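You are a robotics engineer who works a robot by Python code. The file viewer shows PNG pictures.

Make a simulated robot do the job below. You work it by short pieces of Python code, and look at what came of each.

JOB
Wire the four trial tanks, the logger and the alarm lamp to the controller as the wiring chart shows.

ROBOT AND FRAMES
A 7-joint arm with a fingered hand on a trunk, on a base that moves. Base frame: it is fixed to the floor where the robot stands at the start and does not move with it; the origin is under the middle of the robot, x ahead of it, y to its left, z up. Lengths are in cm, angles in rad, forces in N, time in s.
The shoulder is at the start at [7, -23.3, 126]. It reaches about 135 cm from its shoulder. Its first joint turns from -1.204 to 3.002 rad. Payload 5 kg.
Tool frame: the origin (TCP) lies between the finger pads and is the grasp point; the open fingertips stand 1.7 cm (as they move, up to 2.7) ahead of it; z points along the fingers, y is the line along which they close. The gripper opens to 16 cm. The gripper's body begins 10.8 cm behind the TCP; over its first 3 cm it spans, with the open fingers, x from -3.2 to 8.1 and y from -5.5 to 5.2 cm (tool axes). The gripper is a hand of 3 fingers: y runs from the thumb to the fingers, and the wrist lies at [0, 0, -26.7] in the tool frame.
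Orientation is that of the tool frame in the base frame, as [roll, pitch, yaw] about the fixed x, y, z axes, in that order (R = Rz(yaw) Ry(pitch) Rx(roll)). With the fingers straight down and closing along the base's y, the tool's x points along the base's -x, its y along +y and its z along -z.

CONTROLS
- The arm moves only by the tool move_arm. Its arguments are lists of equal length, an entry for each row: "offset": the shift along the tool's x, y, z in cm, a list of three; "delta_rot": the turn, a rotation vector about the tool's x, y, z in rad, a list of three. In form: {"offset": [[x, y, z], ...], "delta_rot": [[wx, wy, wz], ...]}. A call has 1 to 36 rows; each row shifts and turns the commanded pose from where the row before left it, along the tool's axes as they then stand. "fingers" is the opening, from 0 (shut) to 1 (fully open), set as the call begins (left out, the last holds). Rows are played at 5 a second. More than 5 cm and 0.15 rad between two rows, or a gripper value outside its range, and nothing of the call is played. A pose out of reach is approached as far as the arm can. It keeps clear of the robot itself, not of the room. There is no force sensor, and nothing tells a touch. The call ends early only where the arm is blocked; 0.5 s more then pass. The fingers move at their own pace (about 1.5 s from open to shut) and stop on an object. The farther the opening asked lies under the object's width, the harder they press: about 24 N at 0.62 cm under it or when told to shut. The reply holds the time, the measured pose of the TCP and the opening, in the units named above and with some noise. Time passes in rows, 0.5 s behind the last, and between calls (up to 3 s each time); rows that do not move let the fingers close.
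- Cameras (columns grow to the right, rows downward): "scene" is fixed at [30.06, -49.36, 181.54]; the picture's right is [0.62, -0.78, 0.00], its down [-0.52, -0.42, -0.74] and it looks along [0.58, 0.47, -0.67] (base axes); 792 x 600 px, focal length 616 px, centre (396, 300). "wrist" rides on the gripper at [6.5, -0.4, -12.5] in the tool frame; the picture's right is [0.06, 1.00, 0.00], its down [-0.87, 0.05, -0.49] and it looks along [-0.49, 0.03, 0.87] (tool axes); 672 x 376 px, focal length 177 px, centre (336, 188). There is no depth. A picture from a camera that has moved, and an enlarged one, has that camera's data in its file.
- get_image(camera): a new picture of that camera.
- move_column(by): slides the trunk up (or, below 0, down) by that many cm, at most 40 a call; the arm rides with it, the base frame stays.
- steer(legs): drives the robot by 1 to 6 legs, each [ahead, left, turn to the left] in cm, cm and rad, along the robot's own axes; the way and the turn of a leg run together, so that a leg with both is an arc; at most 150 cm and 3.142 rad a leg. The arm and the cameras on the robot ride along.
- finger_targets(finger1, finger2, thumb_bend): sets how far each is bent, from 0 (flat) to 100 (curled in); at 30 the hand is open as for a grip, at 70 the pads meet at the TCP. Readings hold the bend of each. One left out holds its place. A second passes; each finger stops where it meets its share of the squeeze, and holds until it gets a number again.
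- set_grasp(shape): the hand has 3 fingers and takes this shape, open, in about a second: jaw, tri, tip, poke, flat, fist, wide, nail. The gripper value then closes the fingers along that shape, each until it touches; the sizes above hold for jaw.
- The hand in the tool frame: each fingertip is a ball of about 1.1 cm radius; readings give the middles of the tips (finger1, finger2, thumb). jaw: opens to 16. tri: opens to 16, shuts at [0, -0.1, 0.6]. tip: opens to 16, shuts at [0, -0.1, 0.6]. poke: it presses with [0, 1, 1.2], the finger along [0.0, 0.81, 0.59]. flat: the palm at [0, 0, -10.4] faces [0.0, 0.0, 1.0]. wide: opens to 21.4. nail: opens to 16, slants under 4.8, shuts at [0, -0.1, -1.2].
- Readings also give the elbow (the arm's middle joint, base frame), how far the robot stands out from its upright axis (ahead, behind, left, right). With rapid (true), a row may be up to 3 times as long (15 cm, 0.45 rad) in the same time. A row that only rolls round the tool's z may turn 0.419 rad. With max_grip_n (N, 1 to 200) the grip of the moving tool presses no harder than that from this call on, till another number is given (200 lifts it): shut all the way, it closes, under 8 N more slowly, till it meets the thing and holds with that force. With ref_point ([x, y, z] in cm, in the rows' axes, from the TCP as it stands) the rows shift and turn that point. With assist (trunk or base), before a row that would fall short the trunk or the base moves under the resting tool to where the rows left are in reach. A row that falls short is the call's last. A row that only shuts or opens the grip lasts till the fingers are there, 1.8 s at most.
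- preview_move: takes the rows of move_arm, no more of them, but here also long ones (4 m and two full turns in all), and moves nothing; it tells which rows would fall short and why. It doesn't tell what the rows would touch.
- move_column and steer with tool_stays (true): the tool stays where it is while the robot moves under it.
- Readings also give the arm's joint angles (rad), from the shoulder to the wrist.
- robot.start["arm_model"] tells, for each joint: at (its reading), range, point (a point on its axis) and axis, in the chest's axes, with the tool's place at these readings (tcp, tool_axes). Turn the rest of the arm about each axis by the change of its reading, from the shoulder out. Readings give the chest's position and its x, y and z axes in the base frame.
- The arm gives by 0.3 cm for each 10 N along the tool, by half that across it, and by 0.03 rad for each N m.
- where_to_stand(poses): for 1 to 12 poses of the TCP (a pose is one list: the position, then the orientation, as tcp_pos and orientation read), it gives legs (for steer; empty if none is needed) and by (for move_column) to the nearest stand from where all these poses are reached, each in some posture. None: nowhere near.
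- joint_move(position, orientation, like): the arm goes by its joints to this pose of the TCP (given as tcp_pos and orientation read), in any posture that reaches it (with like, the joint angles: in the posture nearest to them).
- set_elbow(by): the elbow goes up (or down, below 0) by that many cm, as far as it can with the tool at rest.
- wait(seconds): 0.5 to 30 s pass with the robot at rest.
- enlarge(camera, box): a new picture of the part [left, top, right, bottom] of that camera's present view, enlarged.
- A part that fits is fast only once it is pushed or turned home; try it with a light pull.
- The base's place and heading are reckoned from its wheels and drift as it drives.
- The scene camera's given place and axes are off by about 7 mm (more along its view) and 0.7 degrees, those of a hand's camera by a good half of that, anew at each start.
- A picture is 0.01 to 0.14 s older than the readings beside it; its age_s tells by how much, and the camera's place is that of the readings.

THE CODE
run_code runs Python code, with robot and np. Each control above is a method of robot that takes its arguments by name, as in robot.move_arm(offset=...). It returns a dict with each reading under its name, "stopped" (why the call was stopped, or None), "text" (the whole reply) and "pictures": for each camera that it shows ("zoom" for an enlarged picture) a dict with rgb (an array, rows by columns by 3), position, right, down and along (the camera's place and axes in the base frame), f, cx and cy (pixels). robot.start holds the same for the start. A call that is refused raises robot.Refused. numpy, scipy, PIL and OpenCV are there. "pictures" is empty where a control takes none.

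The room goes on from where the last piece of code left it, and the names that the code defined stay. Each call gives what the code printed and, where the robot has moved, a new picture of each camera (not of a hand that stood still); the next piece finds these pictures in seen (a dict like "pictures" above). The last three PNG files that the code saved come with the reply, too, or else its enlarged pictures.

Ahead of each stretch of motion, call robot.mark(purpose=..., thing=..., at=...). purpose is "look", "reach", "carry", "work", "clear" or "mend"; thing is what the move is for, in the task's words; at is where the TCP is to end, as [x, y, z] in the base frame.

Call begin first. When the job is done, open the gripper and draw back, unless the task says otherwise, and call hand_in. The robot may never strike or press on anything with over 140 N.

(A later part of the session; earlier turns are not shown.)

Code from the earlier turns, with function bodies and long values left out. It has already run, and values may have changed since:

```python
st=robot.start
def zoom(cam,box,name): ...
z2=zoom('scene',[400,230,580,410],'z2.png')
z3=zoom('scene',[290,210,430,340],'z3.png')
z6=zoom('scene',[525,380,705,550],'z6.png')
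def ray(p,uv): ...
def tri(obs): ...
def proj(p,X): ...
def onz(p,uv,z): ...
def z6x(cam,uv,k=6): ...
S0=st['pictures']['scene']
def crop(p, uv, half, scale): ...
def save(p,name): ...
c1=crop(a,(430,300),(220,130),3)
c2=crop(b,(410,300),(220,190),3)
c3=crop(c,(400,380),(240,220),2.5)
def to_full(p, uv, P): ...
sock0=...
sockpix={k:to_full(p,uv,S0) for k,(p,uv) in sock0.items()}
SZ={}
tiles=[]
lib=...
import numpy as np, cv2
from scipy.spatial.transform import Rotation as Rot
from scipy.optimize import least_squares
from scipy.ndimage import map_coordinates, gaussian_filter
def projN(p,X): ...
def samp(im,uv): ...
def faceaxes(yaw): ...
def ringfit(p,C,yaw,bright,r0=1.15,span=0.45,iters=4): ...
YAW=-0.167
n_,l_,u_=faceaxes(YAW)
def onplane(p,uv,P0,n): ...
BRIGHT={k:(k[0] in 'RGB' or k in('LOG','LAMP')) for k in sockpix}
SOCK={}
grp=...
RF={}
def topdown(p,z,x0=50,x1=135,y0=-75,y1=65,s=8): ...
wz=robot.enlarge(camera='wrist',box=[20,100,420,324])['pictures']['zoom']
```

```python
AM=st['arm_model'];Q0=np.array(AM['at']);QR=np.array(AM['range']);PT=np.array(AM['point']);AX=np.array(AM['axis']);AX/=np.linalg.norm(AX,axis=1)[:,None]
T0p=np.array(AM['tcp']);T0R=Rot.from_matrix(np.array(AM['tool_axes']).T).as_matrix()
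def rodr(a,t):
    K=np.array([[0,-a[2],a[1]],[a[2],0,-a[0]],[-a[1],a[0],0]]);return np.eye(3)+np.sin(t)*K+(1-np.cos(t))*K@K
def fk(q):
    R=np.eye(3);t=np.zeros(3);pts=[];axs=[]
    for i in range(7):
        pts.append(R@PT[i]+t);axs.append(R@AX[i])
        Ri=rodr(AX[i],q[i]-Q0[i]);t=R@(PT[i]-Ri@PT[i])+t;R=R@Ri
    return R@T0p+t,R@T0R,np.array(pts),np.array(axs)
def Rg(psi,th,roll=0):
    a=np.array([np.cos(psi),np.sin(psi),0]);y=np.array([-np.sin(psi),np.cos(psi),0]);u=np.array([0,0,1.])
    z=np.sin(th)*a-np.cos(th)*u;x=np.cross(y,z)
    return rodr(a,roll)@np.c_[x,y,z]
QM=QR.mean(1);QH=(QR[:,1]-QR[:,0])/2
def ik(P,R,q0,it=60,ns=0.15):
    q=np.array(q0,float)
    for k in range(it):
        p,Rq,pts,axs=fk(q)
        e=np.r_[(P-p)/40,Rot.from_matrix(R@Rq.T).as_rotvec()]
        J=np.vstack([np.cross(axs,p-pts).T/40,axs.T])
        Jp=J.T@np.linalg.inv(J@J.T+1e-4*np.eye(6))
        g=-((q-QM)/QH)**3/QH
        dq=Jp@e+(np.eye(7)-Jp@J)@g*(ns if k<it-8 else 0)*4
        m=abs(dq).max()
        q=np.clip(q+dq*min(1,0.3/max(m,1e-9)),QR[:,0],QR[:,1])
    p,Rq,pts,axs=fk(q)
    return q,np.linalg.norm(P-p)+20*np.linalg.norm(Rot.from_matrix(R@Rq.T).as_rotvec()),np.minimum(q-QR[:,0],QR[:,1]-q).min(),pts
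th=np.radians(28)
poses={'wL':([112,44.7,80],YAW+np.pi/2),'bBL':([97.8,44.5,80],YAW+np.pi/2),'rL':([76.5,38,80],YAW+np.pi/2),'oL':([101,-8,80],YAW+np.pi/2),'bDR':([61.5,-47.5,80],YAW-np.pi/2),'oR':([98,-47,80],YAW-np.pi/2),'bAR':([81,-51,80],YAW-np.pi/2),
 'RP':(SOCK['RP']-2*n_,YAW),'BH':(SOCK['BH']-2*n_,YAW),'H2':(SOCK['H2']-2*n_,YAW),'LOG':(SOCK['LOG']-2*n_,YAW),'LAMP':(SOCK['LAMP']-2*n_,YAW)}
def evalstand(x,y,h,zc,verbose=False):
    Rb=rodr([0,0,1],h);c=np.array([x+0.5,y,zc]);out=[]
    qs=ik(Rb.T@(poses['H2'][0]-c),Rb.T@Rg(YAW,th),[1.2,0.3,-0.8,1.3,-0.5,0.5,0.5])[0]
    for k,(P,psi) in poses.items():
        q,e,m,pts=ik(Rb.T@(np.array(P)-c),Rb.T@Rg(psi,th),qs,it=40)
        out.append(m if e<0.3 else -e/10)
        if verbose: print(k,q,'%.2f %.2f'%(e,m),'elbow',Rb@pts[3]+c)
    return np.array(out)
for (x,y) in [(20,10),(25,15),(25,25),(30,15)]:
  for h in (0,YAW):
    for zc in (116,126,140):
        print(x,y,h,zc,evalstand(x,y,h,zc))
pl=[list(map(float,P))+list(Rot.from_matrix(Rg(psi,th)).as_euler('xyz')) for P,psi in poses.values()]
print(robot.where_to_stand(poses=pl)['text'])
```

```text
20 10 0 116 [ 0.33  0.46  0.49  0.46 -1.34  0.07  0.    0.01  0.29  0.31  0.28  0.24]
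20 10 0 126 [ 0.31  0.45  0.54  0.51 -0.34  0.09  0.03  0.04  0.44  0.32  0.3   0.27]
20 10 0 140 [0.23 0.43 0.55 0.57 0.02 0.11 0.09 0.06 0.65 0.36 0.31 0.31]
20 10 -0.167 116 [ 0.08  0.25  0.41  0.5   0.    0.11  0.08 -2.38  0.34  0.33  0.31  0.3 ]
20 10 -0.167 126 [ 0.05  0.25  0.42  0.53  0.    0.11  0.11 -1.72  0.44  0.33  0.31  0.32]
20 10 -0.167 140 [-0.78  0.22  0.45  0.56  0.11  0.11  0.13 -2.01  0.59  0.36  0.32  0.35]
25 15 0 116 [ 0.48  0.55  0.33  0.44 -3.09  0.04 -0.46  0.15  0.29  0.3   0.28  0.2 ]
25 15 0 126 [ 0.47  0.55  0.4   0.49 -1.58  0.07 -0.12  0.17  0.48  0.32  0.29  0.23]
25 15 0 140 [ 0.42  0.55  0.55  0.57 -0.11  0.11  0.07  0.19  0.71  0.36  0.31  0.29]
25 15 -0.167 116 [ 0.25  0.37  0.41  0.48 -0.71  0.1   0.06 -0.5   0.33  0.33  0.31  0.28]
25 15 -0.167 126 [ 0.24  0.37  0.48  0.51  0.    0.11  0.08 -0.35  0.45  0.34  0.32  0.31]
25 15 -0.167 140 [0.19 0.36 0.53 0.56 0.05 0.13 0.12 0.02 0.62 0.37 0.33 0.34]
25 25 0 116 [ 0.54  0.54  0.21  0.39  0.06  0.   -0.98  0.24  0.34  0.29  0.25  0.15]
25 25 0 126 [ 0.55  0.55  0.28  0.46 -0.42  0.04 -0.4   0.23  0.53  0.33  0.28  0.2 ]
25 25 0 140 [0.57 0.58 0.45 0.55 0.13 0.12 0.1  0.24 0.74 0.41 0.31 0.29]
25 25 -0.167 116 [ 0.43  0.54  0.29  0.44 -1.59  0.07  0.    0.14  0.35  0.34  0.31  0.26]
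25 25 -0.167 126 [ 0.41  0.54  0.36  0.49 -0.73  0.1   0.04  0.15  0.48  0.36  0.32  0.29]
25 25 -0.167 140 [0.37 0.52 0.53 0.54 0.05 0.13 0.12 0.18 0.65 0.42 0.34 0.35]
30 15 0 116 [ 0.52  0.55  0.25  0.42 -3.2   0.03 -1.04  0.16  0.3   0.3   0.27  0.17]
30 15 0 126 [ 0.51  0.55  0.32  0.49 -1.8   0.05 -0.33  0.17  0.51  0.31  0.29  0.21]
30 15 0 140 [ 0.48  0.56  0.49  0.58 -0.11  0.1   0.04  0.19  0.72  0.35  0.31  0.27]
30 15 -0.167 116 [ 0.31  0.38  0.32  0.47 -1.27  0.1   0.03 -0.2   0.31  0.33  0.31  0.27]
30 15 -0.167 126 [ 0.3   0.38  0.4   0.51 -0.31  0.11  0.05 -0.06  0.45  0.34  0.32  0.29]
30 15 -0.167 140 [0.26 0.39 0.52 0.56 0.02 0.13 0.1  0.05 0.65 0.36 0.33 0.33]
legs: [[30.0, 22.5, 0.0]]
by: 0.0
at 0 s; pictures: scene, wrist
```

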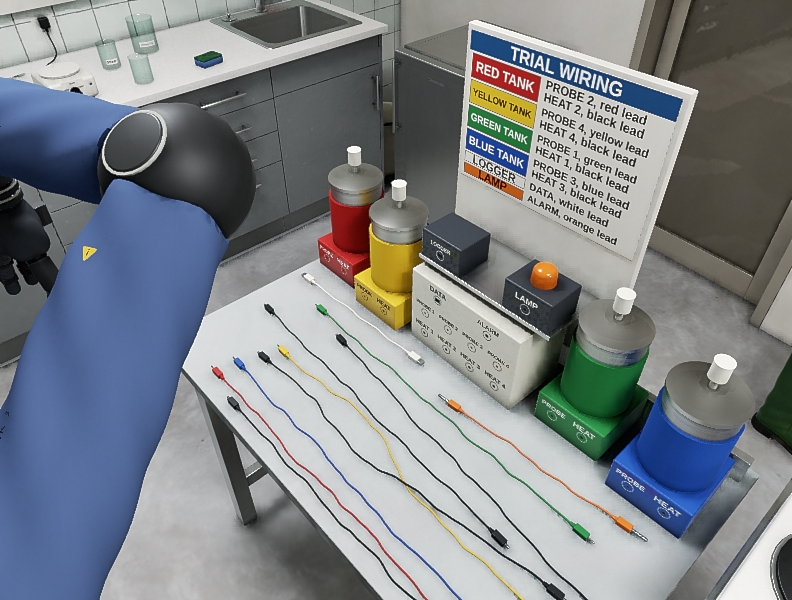

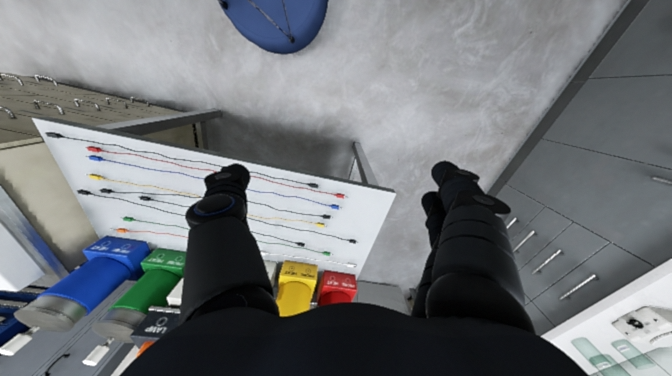

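```python
evalstand(23,22,0,140,True)
print()
for (x,y,h) in [(20,20,0),(20,28,0),(24,30,0),(24,30,-0.1),(15,25,0),(28,35,-0.167)]:
    for zc in (135,148):
        print(x,y,h,zc,evalstand(x,y,h,zc))
import inspect
print([m for m in dir(robot) if not m.startswith('_')])
a=z6x('scene',(407,485));save(crop(a,(396,300),(150,110),3),'a.png')
```

```text
wL [ 1.25  0.12 -1.63  1.07 -0.9   0.01 -0.52] 0.00 0.52 elbow [ 83.35  -4.18 122.4 ]
bBL [ 1.2   0.25 -1.63  1.49 -0.89 -0.22 -0.32] 0.00 0.57 elbow [ 81.53 -11.78 120.02]
rL [ 1.1   0.44 -1.68  2.   -0.9  -0.52 -0.13] 0.00 0.51 elbow [ 76.73 -21.58 116.14]
oL [ 1.18  0.95 -1.58  1.55 -0.91  0.15 -0.84] 0.00 0.55 elbow [ 63.3  -44.63 126.59]
bDR [ 0.87  1.46 -1.51  2.05 -1.41 -0.7   2.43] 0.00 0.05 elbow [ 38.01 -56.66 133.73]
oR [ 1.4   0.92 -1.92  1.29 -1.35 -0.38  2.18] 0.00 0.12 elbow [ 66.19 -43.77 132.64]
bAR [ 1.3   1.22 -1.82  1.66 -1.38 -0.53  2.26] 0.00 0.09 elbow [ 51.7  -52.77 133.08]
RP [ 1.11 -0.1  -1.31  0.95 -1.18 -0.96  0.9 ] 0.00 0.28 elbow [ 80.31   7.79 116.55]
BH [ 0.82  1.34 -1.17  1.55 -0.75 -0.28  0.21] 0.00 0.72 elbow [ 43.04 -55.13 130.01]
H2 [ 1.24  0.67 -1.64  1.67 -1.06 -0.71  1.01] 0.00 0.40 elbow [ 73.69 -33.46 125.09]
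LOG [ 1.79  0.55 -1.98  1.78 -1.15 -0.35  1.37] 0.00 0.31 elbow [ 78.83 -27.6  149.67]
LAMP [ 1.68  0.96 -1.8   1.86 -1.17 -0.4   1.01] 0.00 0.30 elbow [ 65.19 -45.13 143.07]

20 20 0 135 [ 0.46  0.56  0.52  0.53 -0.34  0.1   0.05  0.24  0.62  0.37  0.31  0.28]
20 20 0 148 [0.37 0.57 0.59 0.59 0.14 0.13 0.16 0.23 0.77 0.48 0.33 0.36]
20 28 0 135 [0.55 0.57 0.45 0.51 0.04 0.1  0.07 0.25 0.64 0.4  0.31 0.28]
20 28 0 148 [0.52 0.59 0.6  0.58 0.26 0.15 0.2  0.37 0.78 0.54 0.34 0.38]
24 30 0 135 [0.56 0.57 0.36 0.5  0.15 0.1  0.07 0.25 0.67 0.4  0.29 0.26]
24 30 0 148 [0.58 0.6  0.55 0.58 0.35 0.17 0.23 0.43 0.82 0.54 0.34 0.37]
24 30 -0.1 135 [0.55 0.56 0.4  0.51 0.03 0.11 0.09 0.24 0.62 0.41 0.32 0.3 ]
24 30 -0.1 148 [0.48 0.58 0.59 0.57 0.25 0.15 0.21 0.33 0.75 0.53 0.36 0.39]
15 25 0 135 [ 0.46  0.56  0.56  0.52 -0.11  0.09  0.08  0.29  0.6   0.4   0.31  0.3 ]
15 25 0 148 [0.34 0.58 0.6  0.57 0.18 0.17 0.18 0.25 0.73 0.54 0.35 0.38]
28 35 -0.167 135 [0.56 0.56 0.33 0.49 0.1  0.13 0.11 0.26 0.61 0.42 0.33 0.31]
28 35 -0.167 148 [0.53 0.58 0.52 0.56 0.32 0.17 0.24 0.36 0.74 0.55 0.37 0.4 ]
['Refused', 'start']
at 0 s; pictures: a.png
```

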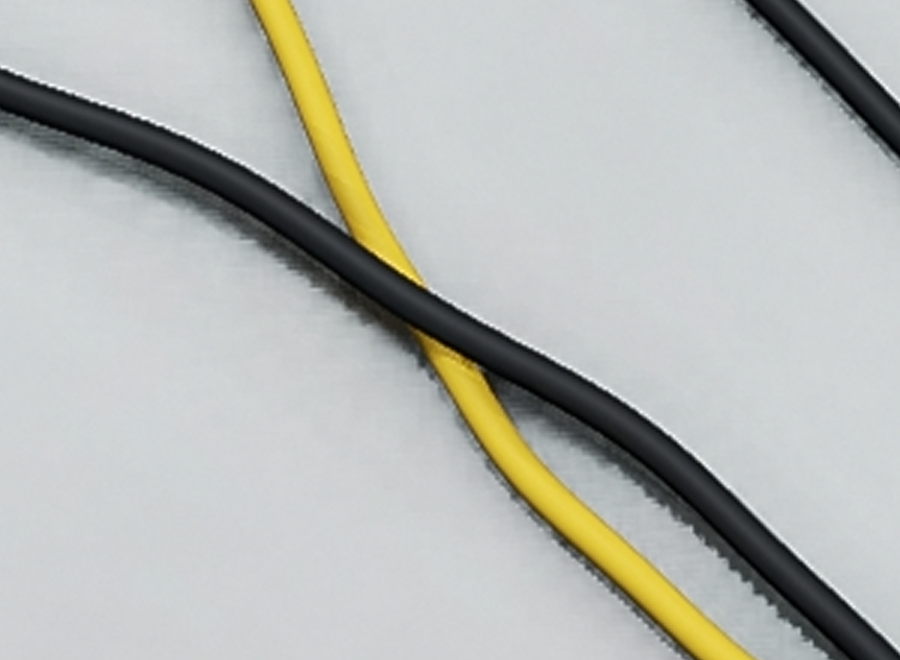

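```python
robot.mark(purpose='reach',thing='white lead',at=[75,65,120])
r=robot.steer(legs=[[24,30,0]]);print(r['text'])
r=robot.move_column(by=20,tool_stays=True);print(r['text'])
r=robot.set_grasp(shape='tip');print(r['text'])
```

```text
clock: 2.5
tcp_pos: [75.02, 64.91, 119.8]
orientation: [3.141, -0.002, 3.14]
grip_width: 16.0
shape: jaw
bend: [30.0, 30.0, 30.0]
fingertips: [[1.45, 9.01, 0.58], [-1.44, 9.0, 0.65], [0.04, -9.25, 0.51]]
joint angles: [2.161, -0.201, -1.524, 1.609, -1.461, 0.571, 1.857]
elbow: [76.36, 21.72, 156.34]
trunk travel left (down, up): [-65.0, 29.0]
robot x, y, heading: [23.97, 30.02, 0.002]
stands out: [61.8, 28.0, 45.2, 31.6]
chest position: [24.61, 29.87, 125.93]
chest axes: [[1.0, 0.0008, -0.0032], [-0.0008, 1.0, 0.0009], [0.0032, -0.0009, 1.0]]
clock: 6.0
tcp_pos: [75.18, 65.14, 119.49]
orientation: [3.141, -0.002, 3.139]
grip_width: 16.01
shape: jaw
bend: [30.0, 30.0, 30.0]
fingertips: [[1.45, 9.01, 0.58], [-1.44, 9.0, 0.65], [0.04, -9.25, 0.51]]
joint angles: [1.934, -0.236, -1.688, 1.716, -1.318, 0.318, 1.97]
elbow: [81.37, 23.38, 164.33]
trunk travel left (down, up): [-85.0, 9.0]
robot x, y, heading: [23.94, 29.98, 0.002]
stands out: [67.3, 28.0, 45.3, 31.6]
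chest position: [24.73, 29.94, 145.77]
chest axes: [[1.0, 0.0006, -0.0043], [-0.0006, 1.0, -0.0001], [0.0043, 0.0001, 1.0]]
clock: 6.9
tcp_pos: [75.19, 65.13, 119.54]
orientation: [3.141, -0.002, 3.139]
grip_width: 16.01
shape: tip
bend: [30.0, 30.0, 30.0]
fingertips: [[1.45, 9.01, 0.58], [-1.44, 9.0, 0.65], [0.04, -9.25, 0.51]]
joint angles: [1.934, -0.236, -1.688, 1.716, -1.318, 0.318, 1.97]
elbow: [81.37, 23.38, 164.33]
trunk travel left (down, up): [-85.0, 9.0]
robot x, y, heading: [23.94, 29.98, 0.002]
stands out: [67.3, 28.0, 45.3, 31.6]
chest position: [24.73, 29.93, 145.77]
chest axes: [[1.0, 0.0006, -0.0043], [-0.0006, 1.0, 0.0], [0.0043, 0.0, 1.0]]
at 7 s; pictures: scene, wrist
```

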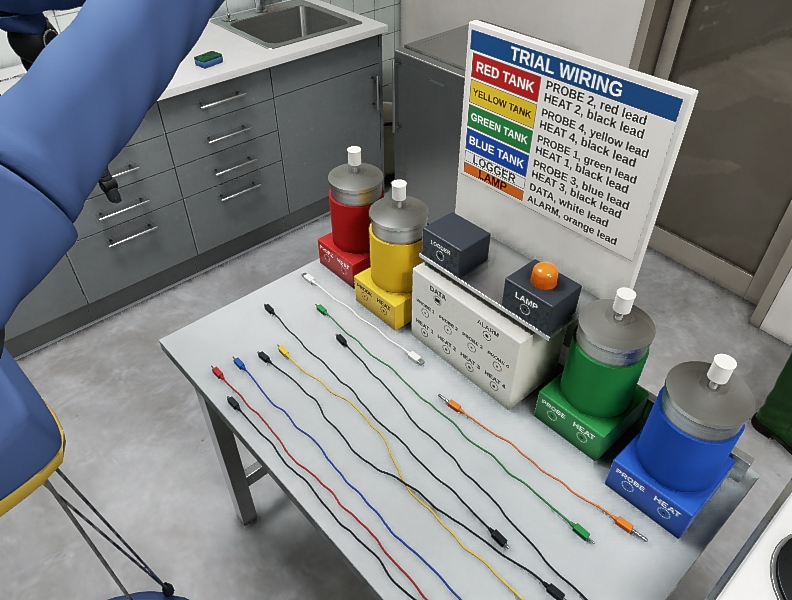

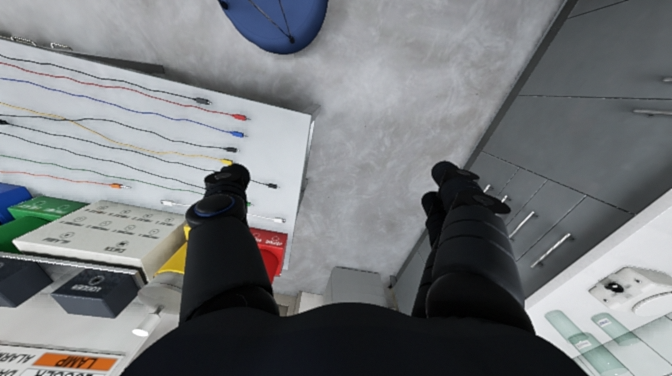

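```python
from scipy.spatial.transform import Slerp
from scipy.interpolate import PchipInterpolator
class St: pass
G=St();G.r=r
def meas(r=None):
    r=r or G.r
    return np.array(r['tcp_pos'],float),Rot.from_euler('xyz',r['orientation']).as_matrix()
G.p,G.R=meas()
def nl(n,l,z): return n*n_+l*l_+z*u_
def tonl(P): return np.array([P@n_,P@l_,P[2]])
def brief(r=None):
    r=r or G.r;p,R=meas(r)
    print('t',r['clock'],'stop',r['stopped'],'tcp',p,'nl',tonl(p),'err',p-G.p,'rerr',Rot.from_matrix(R@G.R.T).as_rotvec().round(3).tolist(),'w',r['grip_width'],'bend',r['bend'],'\n  tips',r['fingertips'],'q',r['joint angles'],'elb',r['elbow'])
def torows(ps,Rs):
    p,R=G.p,G.R;off=[];rot=[]
    for p2,R2 in zip(ps,Rs):
        off.append((R.T@(p2-p)).tolist());rot.append(Rot.from_matrix(R.T@R2).as_rotvec().tolist());p,R=p2,R2
    return off,rot
def path(wps,v=4.0,w=0.13,ease=True):
    # wps: list of (p,R[,v]); smooth monotone spline, timed with soft start and end
    P=[G.p]+[np.array(x[0],float) for x in wps];Rs=[G.R]+[x[1] for x in wps]
    vs=[x[2] if len(x)>2 else v for x in wps]
    d=[max(np.linalg.norm(P[i+1]-P[i])/vs[i],np.linalg.norm(Rot.from_matrix(Rs[i].T@Rs[i+1]).as_rotvec())/w,1e-3) for i in range(len(wps))]
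    s=np.r_[0,np.cumsum(d)]
    Pl=np.array([tonl(x) for x in P])
    f=PchipInterpolator(s,Pl);sl=Slerp(s,Rot.from_matrix(Rs))
    N=int(np.ceil(s[-1]))+(2 if ease and s[-1]>1.5 else 0)
    while True:
        wt=np.ones(N)
        if ease and N>=4: wt[0]=0.4;wt[1]=0.8;wt[-1]=0.3;wt[-2]=0.7
        t=np.cumsum(wt)/wt.sum()*s[-1];t[-1]=s[-1]
        ps=[nl(*x) for x in f(t)];RR=list(sl(t).as_matrix())
        off,rot=torows(ps,RR)
        if np.linalg.norm(off,axis=1).max()<4.9 and np.linalg.norm(rot,axis=1).max()<0.147: return ps,RR
        N+=1
def play(ps,RR,**kw):
    for i in range(0,len(ps),36):
        off,rot=torows(ps[i:i+36],RR[i:i+36])
        r=robot.move_arm(offset=off,delta_rot=rot,**kw);G.r=r;kw={}
        G.p,G.R=ps[i:i+36][-1],RR[i:i+36][-1]
        if r['stopped']: print('STOPPED',r['text']);break
    return r
def go(wps,v=4.0,w=0.13,ease=True,quiet=False,**kw):
    r=play(*path(wps,v,w,ease),**kw)
    if not quiet: brief()
    return r
def prev(wps,**kw):
    ps,RR=path(wps,**kw);off,rot=torows(ps[:36],RR[:36]);print(len(ps),robot.preview_move(offset=off,delta_rot=rot)['text'])
VIEWS=[]
def wzoom(uv,k=6): return z6x('wrist',uv,k)
def collect(tag,keys=None,SK=None,corr=lambda p:p):
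    SK=SK or SOCK
    W=robot.get_image(camera='wrist')['pictures']['wrist'];out={}
    for k in keys or SK:
        Wc=corr(W)
        if (SK[k]-Wc['position'])@Wc['along']<3: continue
        uv=projN(Wc,SK[k])
        if 5<uv[0]<667 and 5<uv[1]<371:
            dist=(SK[k]-Wc['position'])@Wc['along']
            out[k]=wzoom(uv,6 if dist>14 else 4)
    V=dict(tag=tag,W=W,z=out,pose=meas(),cmd=(G.p.copy(),G.R.copy()));VIEWS.append(V);return V
V0=collect('v0')
wp=[(np.array([84,25,106.]),Rg(YAW+np.radians(30),np.radians(18)))]
prev(wp)
robot.mark(purpose='reach',thing='orange lead',at=[101,-8,80])
r=go(wp,fingers=0.25)
print(r['text'])
V1=collect('v1')
```

```text
13 every row is in reach
fingertips at the last pose, as now bent (base frame): [[79.7, 32.9, 105.2], [82.3, 33.9, 106.1], [87.4, 16.4, 105.7]]
t 10.6 stop None tcp [ 84.1   24.98 106.33] nl [ 78.78  38.61 106.33] err [ 0.1  -0.02  0.33] rerr [-0.001, 0.001, -0.002] w 3.97 bend [60.0, 60.0, 60.0] 
  tips [[1.47, 2.99, 0.52], [-1.55, 3.02, 0.54], [-0.03, -3.19, 0.48]] q [1.861, 0.48, -2.053, 2.32, -1.098, -0.349, 1.405] elb [80.91, -16.1, 159.32]
clock: 10.6
tcp_pos: [84.1, 24.98, 106.33]
orientation: [3.142, 0.313, -2.787]
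grip_width: 3.97
shape: tip
bend: [60.0, 60.0, 60.0]
fingertips: [[1.47, 2.99, 0.52], [-1.55, 3.02, 0.54], [-0.03, -3.19, 0.48]]
joint angles: [1.861, 0.48, -2.053, 2.32, -1.098, -0.349, 1.405]
elbow: [80.91, -16.1, 159.32]
joints allow a turn about the tool's z of: [1.571, -4.363]
trunk travel left (down, up): [-85.0, 9.0]
robot x, y, heading: [23.93, 29.98, 0.002]
stands out: [65.2, 28.0, 28.0, 55.9]
chest position: [24.7, 29.54, 146.05]
chest axes: [[1.0, 0.0005, -0.0044], [-0.0005, 1.0, 0.003], [0.0044, -0.003, 1.0]]
at 11 s; pictures: scene, wrist, 076_zoom.png, 077_zoom.png, 078_zoom.png
```

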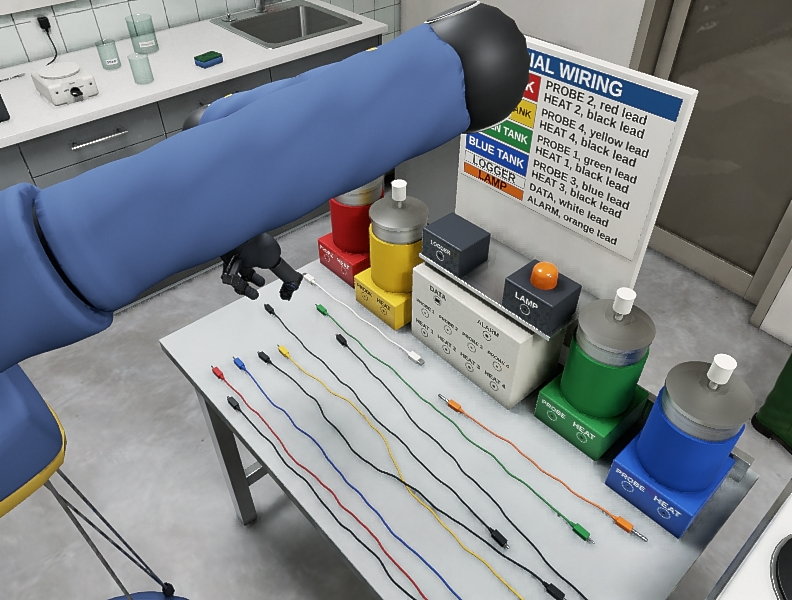

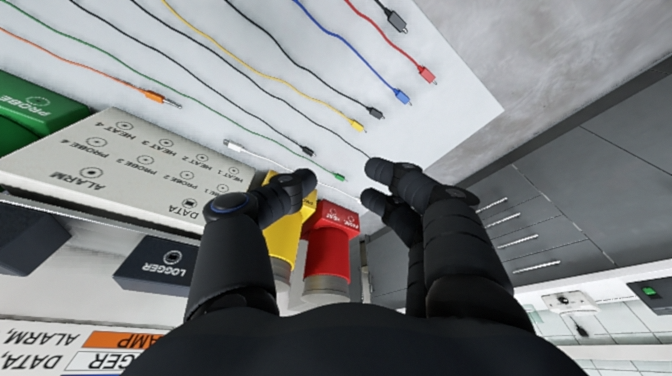

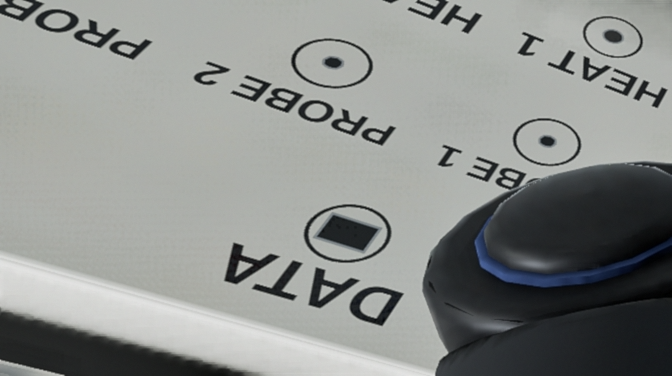

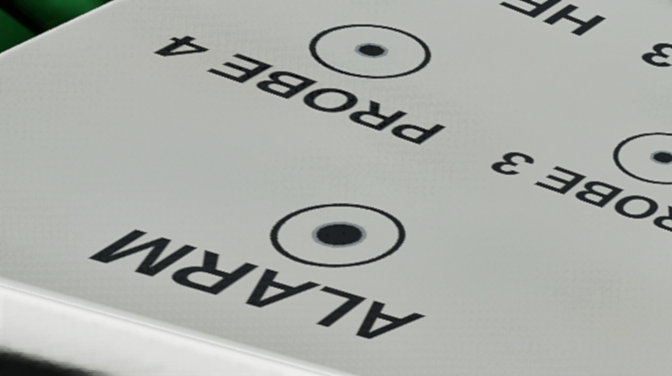

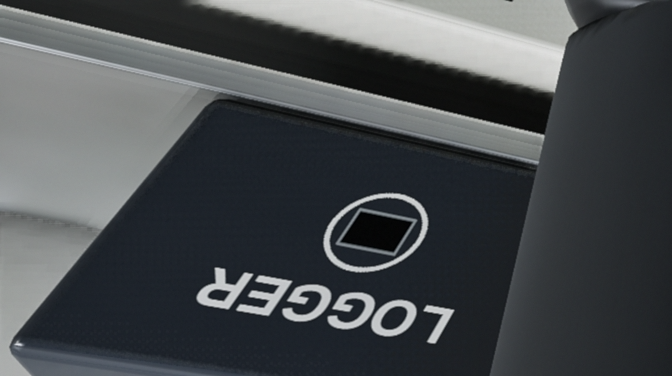

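```python
a=z6x('scene',(262,270));save(a,'a.png')
b=robot.enlarge(camera='wrist',box=[190,120,490,288])['pictures']['zoom']
def gam(im,g=0.55): return (255*(im/255.)**g).astype(np.uint8)
save(cv2.resize(gam(b['rgb'])[::-1,::-1],None,fx=1.6,fy=1.6,interpolation=cv2.INTER_CUBIC),'b.png')
save(gam(a['rgb'],0.65),'a.png')
```

```text
at 11 s; pictures: b.png, a.png
```

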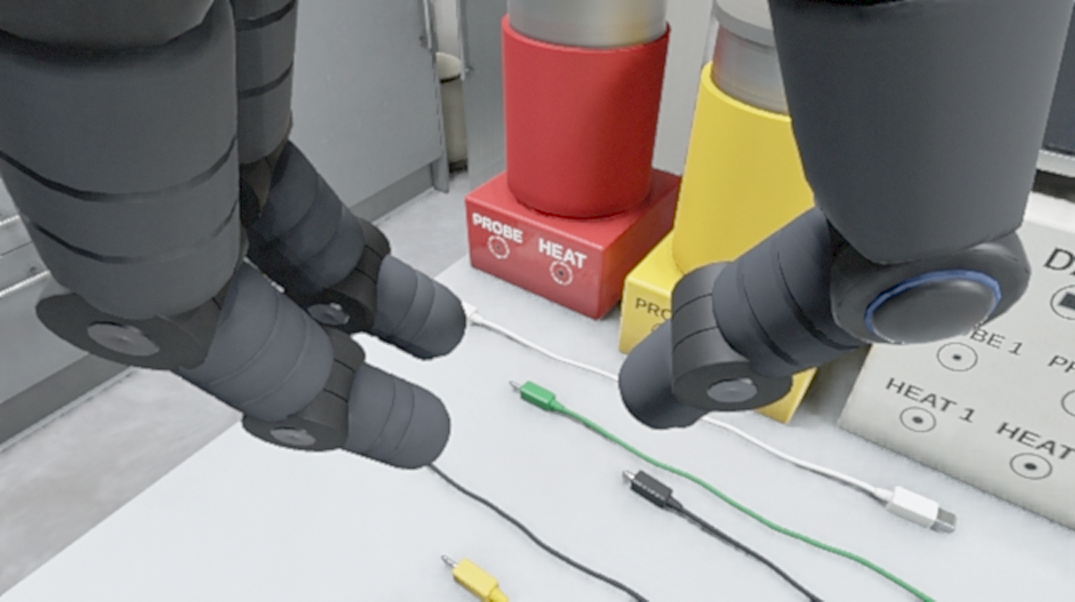

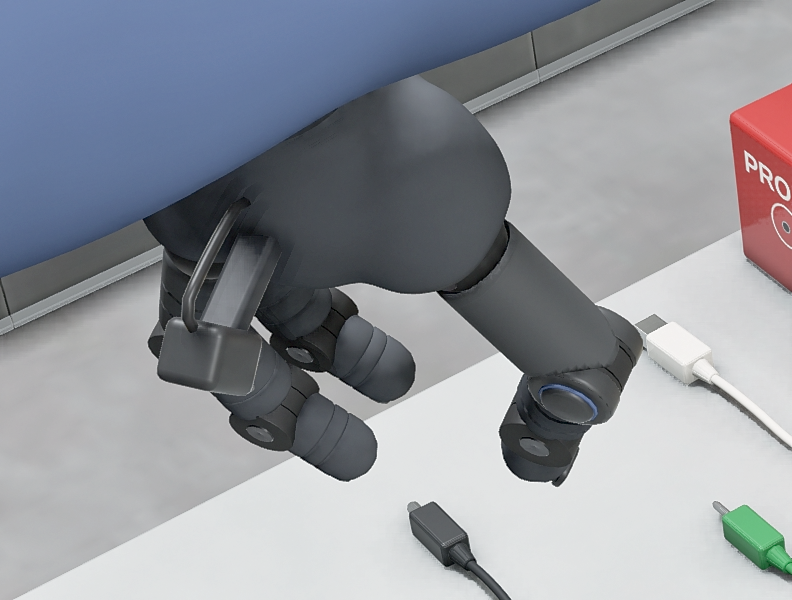

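```python
p,R=meas()
def totool(pic,pose=None):
    p,R=pose or meas();q=dict(pic);q['position']=R.T@(pic['position']-p)
    for k in('right','down','along'): q[k]=R.T@pic[k]
    return q
bt=totool(b);print({k:bt[k].round(4).tolist() for k in('position','right','down','along')})
at=totool(a)
def ub(u,v): return (672-u/1.6,376-v/1.6)
for nm,uv,x in [('f1mid',(125,340),2.9),('f1dist',(293,437),2.7),('f2dist',(330,313),-0.3),('thmid',(933,305),1.6),('thdist',(732,390),1.2),('f1tip',(405,422),1.5),('f2tip',(428,318),-1.5),('thtip',(662,382),0)]:
    print(nm,onplane(bt,ub(*uv),[x,0,0],np.array([1.,0,0])))
for nm,uvb,uva in [('f1dist',(293,437),(258,434)),('f2dist',(330,313),(297,355)),('thmid',(933,305),(570,402)),('thdist',(732,390),(533,446)),('f1tip',(405,422),(346,452)),('f2tip',(428,318),(386,373))]:
    print(nm,*tri([(bt,ub(*uvb)),(at,uva)]))
# plug size from corner picks
def boxfit(pic,pts,z0):
    def res(x):
        c=np.array([x[0],x[1],z0]);a=np.array([np.cos(x[2]),np.sin(x[2]),0]);s=np.array([-a[1],a[0],0])
        return np.concatenate([projN(pic,c+i*x[3]/2*a+j*x[4]/2*s+k*x[5]*u_)-uv for (i,j,k),uv in pts.items()])
    c0=onz(pic,np.mean(list(pts.values()),0),z0)
    s=least_squares(res,[c0[0],c0[1],YAW-np.pi/2,3,1.4,1.4]);return s.x,abs(s.fun).max()
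print(boxfit(c1,{(-1,1,1):(153,260),(-1,-1,1):(80,337),(1,-1,1):(312,535),(1,1,1):(388,460),(-1,-1,0):(57,394),(1,-1,0):(288,596)},78.7))
print(boxfit(c1,{(-1,1,1):(912,134),(-1,-1,1):(854,213),(1,-1,1):(1108,396),(1,1,1):(1170,316),(-1,-1,0):(825,274),(1,-1,0):(1082,455)},78.7))
print(boxfit(c2,{(-1,1,1):(304,43),(-1,-1,1):(218,105),(1,-1,1):(372,222),(1,1,1):(460,160),(-1,-1,0):(218,170),(1,-1,0):(371,284)},78.7))
print(boxfit(c3,{(-1,1,1):(155,35),(-1,-1,1):(86,98),(1,-1,1):(260,270),(1,1,1):(331,206),(-1,-1,0):(76,148),(1,-1,0):(249,319)},78.7))
print(onz(c1,(462,632),79.4),onz(c3,(352,325),79.4),onz(c2,(765,828),79.4),onz(c2,(492,275),79.4))
```

```text
{'position': [6.4781, -0.3807, -12.6071], 'right': [0.0642, 0.9979, -0.0015], 'down': [-0.8692, 0.0552, -0.4914], 'along': [-0.4903, 0.0329, 0.871]}
f1mid [ 2.9   4.97 -6.12]
f1dist [ 2.7   4.21 -2.72]
f2dist [-0.3   4.56 -1.91]
thmid [ 1.6  -4.93 -5.87]
thdist [ 1.2  -3.25 -2.43]
f1tip [ 1.5   2.93 -0.8 ]
f2tip [-1.5   3.08 -0.03]
thtip [ 0.   -2.34 -0.31]
f1dist [-2.41 10.72 10.99] [0.19 0.19]
f2dist [ 0.58  3.83 -2.2 ] [0.72 0.72]
thmid [ 0.75 -6.33 -3.61] [0.65 0.65]
thdist [ 0.45 -3.97  0.39] [0.64 0.64]
f1tip [-1.1   5.21  6.98] [0.65 0.65]
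f2tip [-2.41  3.49  2.91] [0.85 0.85]
(array([ 91.94, -41.43,  -1.75,   2.73,   1.19,   1.16]), np.float64(1.7932015375927222))
(array([ 97.96, -46.76,  -1.66,   2.75,   1.16,   1.16]), np.float64(2.527739557311179))
(array([106.71,   6.57,  -1.7 ,   2.72,   1.53,   1.16]), np.float64(1.258145378807285))
(array([ 81.95, -30.82,  -1.76,   2.72,   1.18,   1.18]), np.float64(0.6960486649834365))
[ 91.4  -44.18  79.4 ] [ 81.45 -33.11  79.4 ] [101.32  -3.88  79.4 ] [106.33   3.88  79.4 ]
at 11 s; pictures: none, as the robot has not moved
```

```python
r=robot.finger_targets(finger1=64,finger2=100,thumb_bend=64);G.r=r;brief()
g=robot.get_image(camera='wrist');print(g['text']);print(g.keys())
for i in range(3):
    W=robot.get_image(camera='wrist')['pictures']['wrist'];print(W['position'].tolist(),W['along'].tolist(),W['right'].tolist())
a=z6x('scene',(262,270))
b=robot.enlarge(camera='wrist',box=[190,130,490,298])['pictures']['zoom']
save(cv2.resize(gam(b['rgb'])[::-1,::-1],None,fx=1.6,fy=1.6,interpolation=cv2.INTER_CUBIC),'b.png')
save(cv2.resize(gam(a['rgb'],0.55)[130:520,120:680],None,fx=2,fy=2,interpolation=cv2.INTER_CUBIC),'a.png')
```

```text
t 11.9 stop None tcp [ 84.12  24.94 106.3 ] nl [ 78.8   38.58 106.3 ] err [ 0.12 -0.06  0.3 ] rerr [-0.001, 0.001, -0.002] w 3.39 bend [64.0, 84.0, 64.0] 
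  tips [[1.49, 2.24, 0.65], [-1.55, -1.48, -1.62], [0.0, -2.46, 0.49]] q [1.869, 0.478, -2.059, 2.321, -1.091, -0.346, 1.405] elb [80.98, -16.57, 159.47]
taken
dict_keys(['stopped', 'text', 'taken', 'pictures'])
[74.83, 21.1, 116.3] [0.6777, 0.2856, -0.6777] [-0.4041, 0.9145, -0.0186]
[74.83, 21.1, 116.3] [0.6777, 0.2856, -0.6777] [-0.4041, 0.9145, -0.0186]
[74.83, 21.1, 116.3] [0.6777, 0.2856, -0.6777] [-0.4041, 0.9145, -0.0186]
at 12 s; pictures: scene, wrist, b.png, a.png
```

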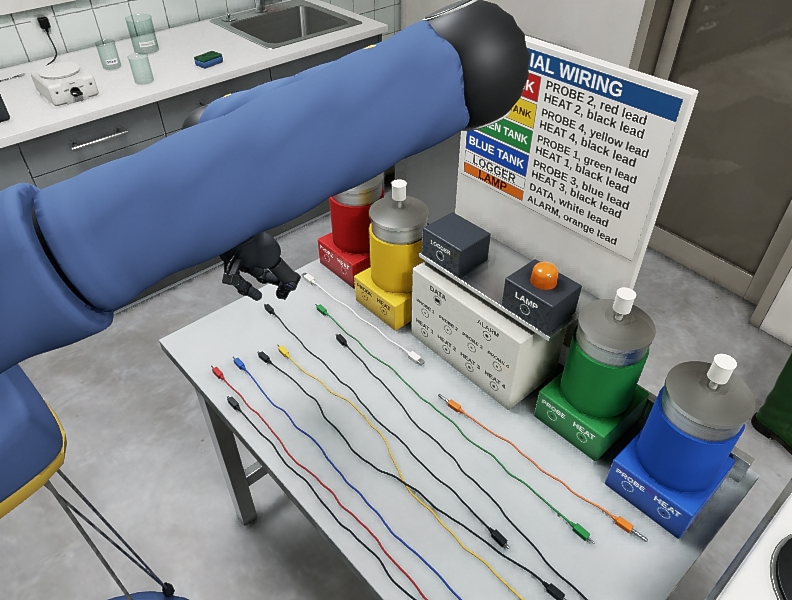

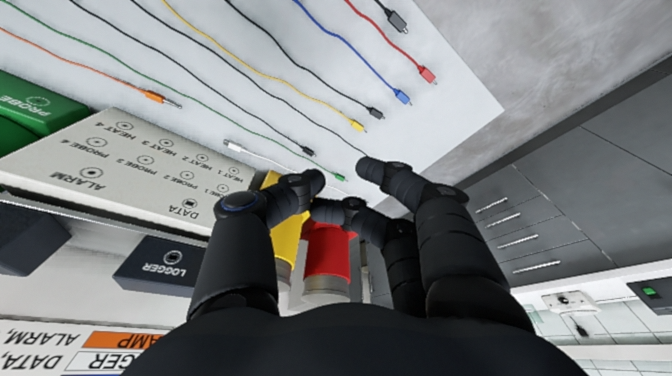

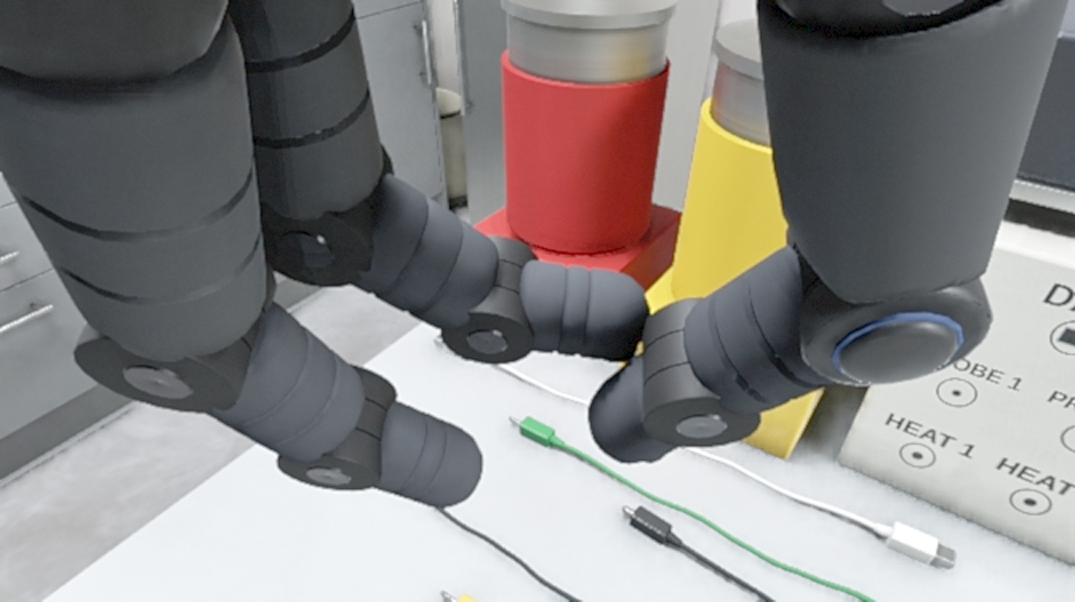

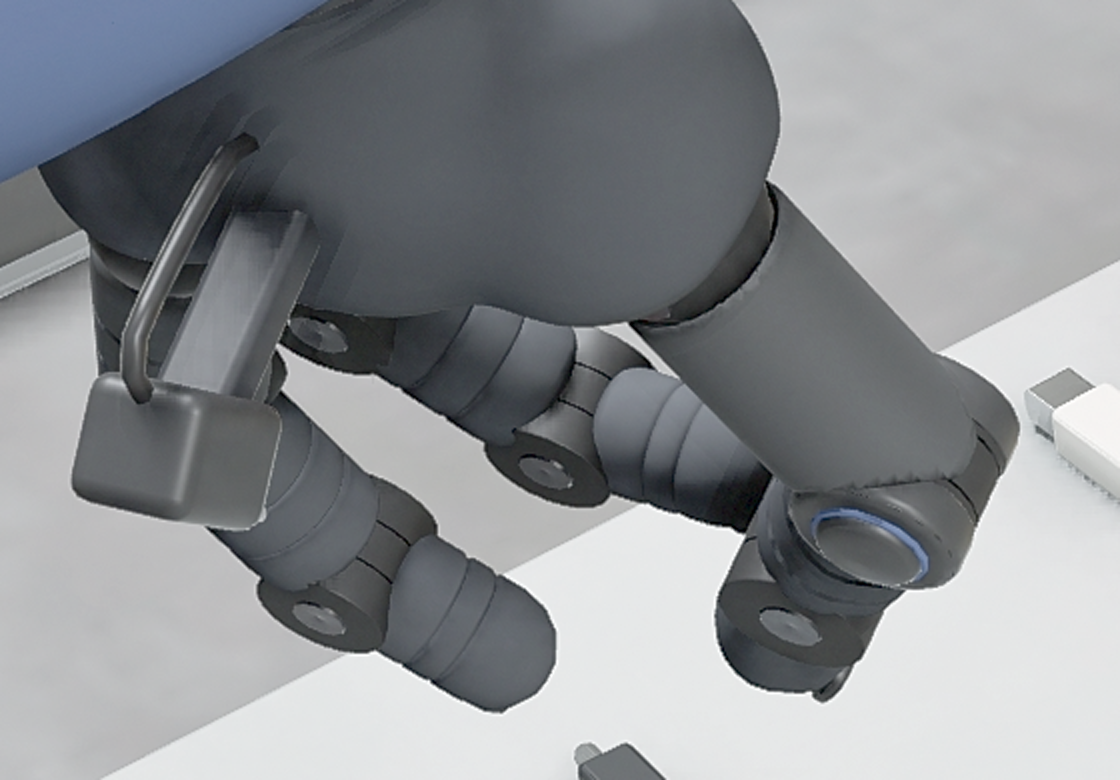

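```python
r=robot.wait(seconds=0.5);G.r=r;brief()
W=robot.get_image(camera='wrist')['pictures']['wrist'];print(W['position'].tolist(),totool(W)['position'])
b=robot.enlarge(camera='wrist',box=[190,130,490,298])['pictures']['zoom']
save(gam(b['rgb'])[::-1,::-1],'b.png')
```

```text
t 12.4 stop None tcp [ 84.12  24.94 106.31] nl [ 78.8   38.58 106.31] err [ 0.12 -0.06  0.31] rerr [-0.001, 0.001, -0.002] w 3.45 bend [64.0, 88.0, 64.0] 
  tips [[1.49, 2.24, 0.65], [-1.53, -2.22, -2.52], [-0.02, -2.45, 0.52]] q [1.869, 0.478, -2.059, 2.321, -1.091, -0.346, 1.405] elb [80.98, -16.57, 159.47]
[74.82, 21.1, 116.3] [  6.49  -0.38 -12.6 ]
at 12 s; pictures: scene, wrist, b.png
```

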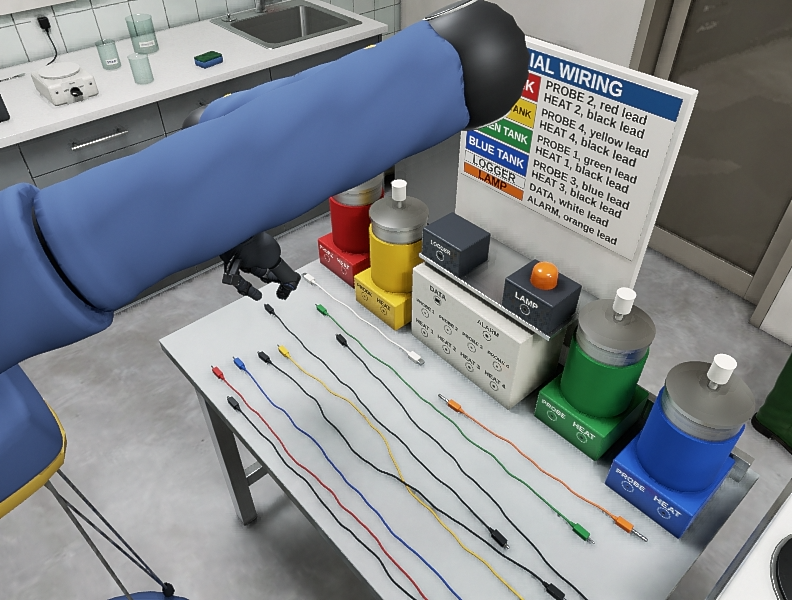

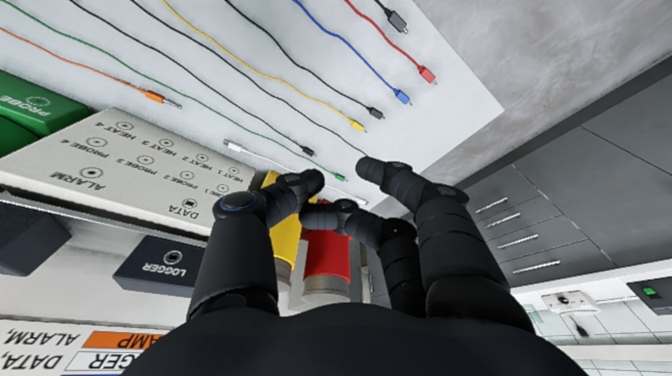

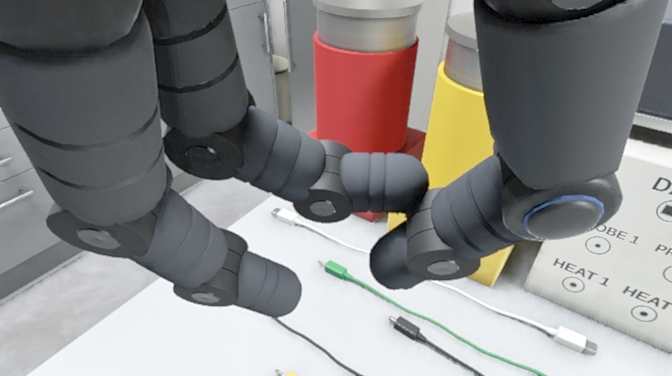

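```python
for V in VIEWS: print(totool(V['W'],V['pose'])['position'].round(3).tolist(),totool(V['W'],V['pose'])['along'].round(4).tolist(),totool(V['W'],V['pose'])['right'].round(4).tolist())
def orth(p):
    M=np.c_[p['right'],p['down'],p['along']];U,_,Vt=np.linalg.svd(M);return U@Vt
def corrcam(p,x):
    M=orth(p);q=dict(p);q['position']=np.array(p['position'])+M@x[:3];M=M@Rot.from_rotvec(x[3:6]).as_matrix()
    q['right'],q['down'],q['along']=M.T;return q
CAL=St();CAL.s=np.zeros(6);CAL.w=np.zeros(6)
cs=lambda p:corrcam(p,CAL.s)
cw=lambda p:corrcam(p,CAL.w)
def ringsearch(p,C,k,rng=1.6):
    # template search in the face plane, then fine fit
    n,l,u=faceaxes(YAW);s=0.04;N=int((rng+1.4)/s);t=np.arange(-N,N+1)*s
    A,B=np.meshgrid(t,t);P=C+A[...,None]*l+B[...,None]*u
    g=p['rgb'].astype(np.float32);g=g.min(2) if BRIGHT[k] else -g.max(2)
    im=samp(g,projN(p,P)).astype(np.float32)
    m=int(1.4/s);tt=np.arange(-m,m+1)*s;rr=np.hypot(*np.meshgrid(tt,tt))
    T=(np.exp(-((rr-1.06)/0.08)**2)-0.5*np.exp(-((rr-0.88)/0.08)**2)-0.5*np.exp(-((rr-1.24)/0.08)**2)).astype(np.float32);T-=T.mean()*0
    sc=cv2.matchTemplate(im,T,cv2.TM_CCORR);i,j=np.unravel_index(sc.argmax(),sc.shape)
    C2=C+t[j+m]*l+t[i+m]*u
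    return ringfit(p,C2,YAW,BRIGHT[k],r0=1.06,span=0.3)
OBS=[]
def addobs(vi,rng=1.6,nmin=70,verbose=True):
    V=VIEWS[vi]
    for k,z in V['z'].items():
        f=ringsearch(cw(z),SOCK[k],k,rng)
        if f is None: continue
        good=f['n']>=nmin and f['rms']<0.02 and abs(f['r']-1.06)<0.1
        if verbose: print(V['tag'],k,tonl(f['C']-SOCK[k]),'r %.3f n %d rms %.3f'%(f['r'],f['n'],f['rms']),good)
        if good: OBS.append(dict(v=vi,k=k,pic={a:b for a,b in z.items() if a!='rgb'},uv=f['uv'],ang=f['r']/np.linalg.norm(f['C']-cw(z)['position']),n=f['n']))
addobs(0);addobs(1)
for k in SZ:
    f=ringfit(SZ[k],SOCK[k],YAW,BRIGHT[k],r0=1.06)
    OBS.append(dict(v=-1,k=k,pic={a:b for a,b in SZ[k].items() if a!='rgb'},uv=f['uv'],ang=f['r']/np.linalg.norm(f['C']-SZ[k]['position']),n=f['n']))
save(np.zeros((8,8,3),np.uint8),'a.png')
```

```text
[6.654, -0.46, -12.477] [-0.49, 0.0316, 0.8712] [0.0656, 0.9978, 0.0007]
[6.478, -0.381, -12.607] [-0.4903, 0.0329, 0.871] [0.0642, 0.9979, -0.0015]
v0 RP [0.   0.96 1.56] r 1.044 n 90 rms 0.004 True
v0 RH [0.   0.96 1.49] r 1.044 n 72 rms 0.006 True
v0 GP [0.   1.05 1.61] r 1.019 n 13 rms 0.018 False
v0 P1 [0.  0.7 1.1] r 1.049 n 90 rms 0.004 True
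v0 P2 [-0.    0.6   1.05] r 1.052 n 90 rms 0.004 True
v0 P3 [0.   0.49 1.  ] r 1.056 n 90 rms 0.004 True
v0 P4 [0.   0.36 0.95] r 1.058 n 89 rms 0.004 True
v0 H1 [0.   0.77 1.25] r 1.053 n 90 rms 0.003 True
v0 H2 [0.   0.68 1.19] r 1.055 n 88 rms 0.003 True
v0 H3 [0.   0.57 1.13] r 1.059 n 83 rms 0.003 True
v0 H4 [0.   0.46 1.08] r 1.062 n 79 rms 0.004 True
v0 DATA [0.   0.57 0.95] r 1.056 n 89 rms 0.003 True
v0 ALARM [-0.    0.33  0.86] r 1.063 n 90 rms 0.003 True
v0 LOG [0.   1.32 0.55] r 1.041 n 90 rms 0.001 True
v1 YP [-0.    1.49  1.55] r 1.144 n 22 rms 0.017 False
v1 YH [-0.   -1.3  -1.26] r 0.973 n 23 rms 0.016 False
v1 GP [0.   1.02 1.48] r 0.973 n 14 rms 0.020 False
v1 P1 [-0.    1.14  1.58] r 1.043 n 90 rms 0.002 True
v1 P2 [0.   1.13 1.53] r 1.047 n 90 rms 0.002 True
v1 P3 [0.   1.1  1.48] r 1.050 n 90 rms 0.002 True
v1 P4 [0.   1.06 1.42] r 1.053 n 90 rms 0.002 True
v1 H1 [-0.    1.2   1.73] r 1.045 n 90 rms 0.002 True
v1 H2 [0.   1.2  1.67] r 1.049 n 90 rms 0.002 True
v1 H3 [-0.    1.19  1.61] r 1.053 n 90 rms 0.002 True
v1 H4 [-0.    1.15  1.55] r 1.057 n 90 rms 0.001 True
v1 DATA [-0.    1.07  1.43] r 1.050 n 90 rms 0.002 True
v1 ALARM [0.   1.   1.34] r 1.057 n 90 rms 0.001 True
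v1 LOG [-0.    1.48  0.92] r 1.038 n 90 rms 0.002 True
at 12 s; pictures: a.png
```

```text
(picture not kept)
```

```python
DEV=['R','Y','G','B','C','LOG','LAMP']
def unpack(x):
    d=St();d.s=x[0:6];d.w=x[6:12];d.r=x[12];d.sp=x[13];d.cs=x[14];d.rs=x[15];d.r2=x[16];d.yaw=x[17];d.zt=x[18];d.zc=x[19];d.zl=x[20]
    d.dev=x[21:42].reshape(7,3);d.v=x[42:].reshape(-1,6);S={};Y={}
    for i,g in enumerate(DEV):
        n,l,u=faceaxes(d.yaw+d.dev[i,2]);c=np.array([d.dev[i,0],d.dev[i,1],0])
        for k in grp[g]:
            Y[k]=d.yaw+d.dev[i,2]
            if g in('R','Y','G','B'): S[k]=c+l*d.sp*(0.5 if k[1]=='P' else -0.5)+u*d.zt
            elif g=='C':
                if k in('DATA','ALARM'): S[k]=c+l*d.cs*(1 if k=='DATA' else -1)+u*(d.zc+d.rs+d.r2)
                else: S[k]=c+l*d.cs*(2.5-int(k[1]))+u*(d.zc+(d.rs if k[0]=='P' else 0))
            else: S[k]=c+u*d.zl
    d.S=S;d.Y=Y;return d
XB=np.r_[np.zeros(12),1.05,7,7,6,6,YAW,83.5,83,104.5,np.array([list(np.mean([SOCK[k] for k in grp[g]],0)[:2])+[0] for g in DEV]).ravel()]
def viewcam(d,pic,v): return corrcam(pic,d.s) if v<0 else corrcam(corrcam(pic,d.v[v]),d.w)
def BA(verbose=True):
    global XB,SOCK,SYAW,RING,DB
    x0=np.r_[XB,np.zeros(42+6*len(VIEWS)-len(XB))]
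    def res(x,split=False):
        d=unpack(x);out=[];cache={}
        for o in OBS:
            if o['v'] not in cache: cache[o['v']]=viewcam(d,o['pic'],o['v'])
            c=dict(cache[o['v']]);c.update(f=o['pic']['f'],cx=o['pic']['cx'],cy=o['pic']['cy']);X=d.S[o['k']]
            sg=0.35 if o['n']>=80 else 0.8
            out.append(np.r_[(projN(c,X)-o['uv'])/sg,(d.r/np.linalg.norm(X-c['position'])/o['ang']-1)/(0.006 if o['v']<0 else 0.004)])
        out=np.array(out)
        if split: return out
        pr=np.r_[d.s/[.6,.6,1.,.012,.012,.012],d.w/[.35,.35,.5,.007,.007,.007],d.dev[:,2]/0.004,(d.v/[.07,.07,.07,.001,.001,.001]).ravel()]
        return np.r_[out.ravel(),pr]
    s=least_squares(res,x0,x_scale='jac',loss='soft_l1',f_scale=2.5);XB=s.x;d=unpack(XB);DB=d
    CAL.s=d.s;CAL.w=d.w;SOCK=d.S;SYAW=d.Y;RING=d.r
    if verbose:
        sd=np.sqrt(np.diag(np.linalg.inv(s.jac.T@s.jac)))
        print('rms',np.sqrt((res(XB,True)**2).mean(0)),'scene',d.s.round(4).tolist(),'\nwrist',d.w.round(4).tolist(),'sd',sd[6:12].round(4).tolist())
        print('ring,sp,cs,rs,r2,yaw,zt,zc,zl',XB[12:21].round(3).tolist(),'sd',sd[12:21].round(3).tolist(),'devyaw',d.dev[:,2].round(4).tolist())
        print('views',np.c_[d.v[:,:3],d.v[:,3:]*100][-6:])
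        print({k:tonl(SOCK[k]).round(2).tolist() for k in('RP','YP','GP','BP','H1','P4','DATA','ALARM','LOG','LAMP')})
BA()
```

```text
rms [0.34 0.32 0.84] scene [-0.2812, 0.0381, 0.5059, 0.0099, -0.0043, -0.0014] 
wrist [-0.008, -0.229, -0.7617, 0.0065, -0.0001, -0.0055] sd [0.2762, 0.2932, 0.3991, 0.0012, 0.0019, 0.0024]
ring,sp,cs,rs,r2,yaw,zt,zc,zl [1.05, 6.999, 7.005, 5.994, 5.982, -0.164, 83.8, 83.724, 104.989] sd [0.004, 0.026, 0.024, 0.022, 0.022, 0.004, 0.387, 0.383, 0.372] devyaw [-0.0043, 0.0, 0.0034, 0.0142, -0.0112, 0.0, 0.0]
views [[-0.02  0.04 -0.06 -0.04 -0.01 -0.01]
 [ 0.02 -0.05  0.04  0.06  0.01 -0.  ]]
{'RP': [108.99, 64.18, 83.8], 'YP': [106.61, 45.89, 83.8], 'GP': [111.36, -6.44, 83.8], 'BP': [108.75, -25.17, 83.8], 'H1': [108.78, 27.29, 83.72], 'P4': [108.6, 6.27, 89.72], 'DATA': [108.75, 23.78, 95.7], 'ALARM': [108.63, 9.77, 95.7], 'LOG': [111.15, 26.06, 104.99], 'LAMP': [111.32, 4.05, 104.99]}
at 12 s; pictures: none, as the robot has not moved
```

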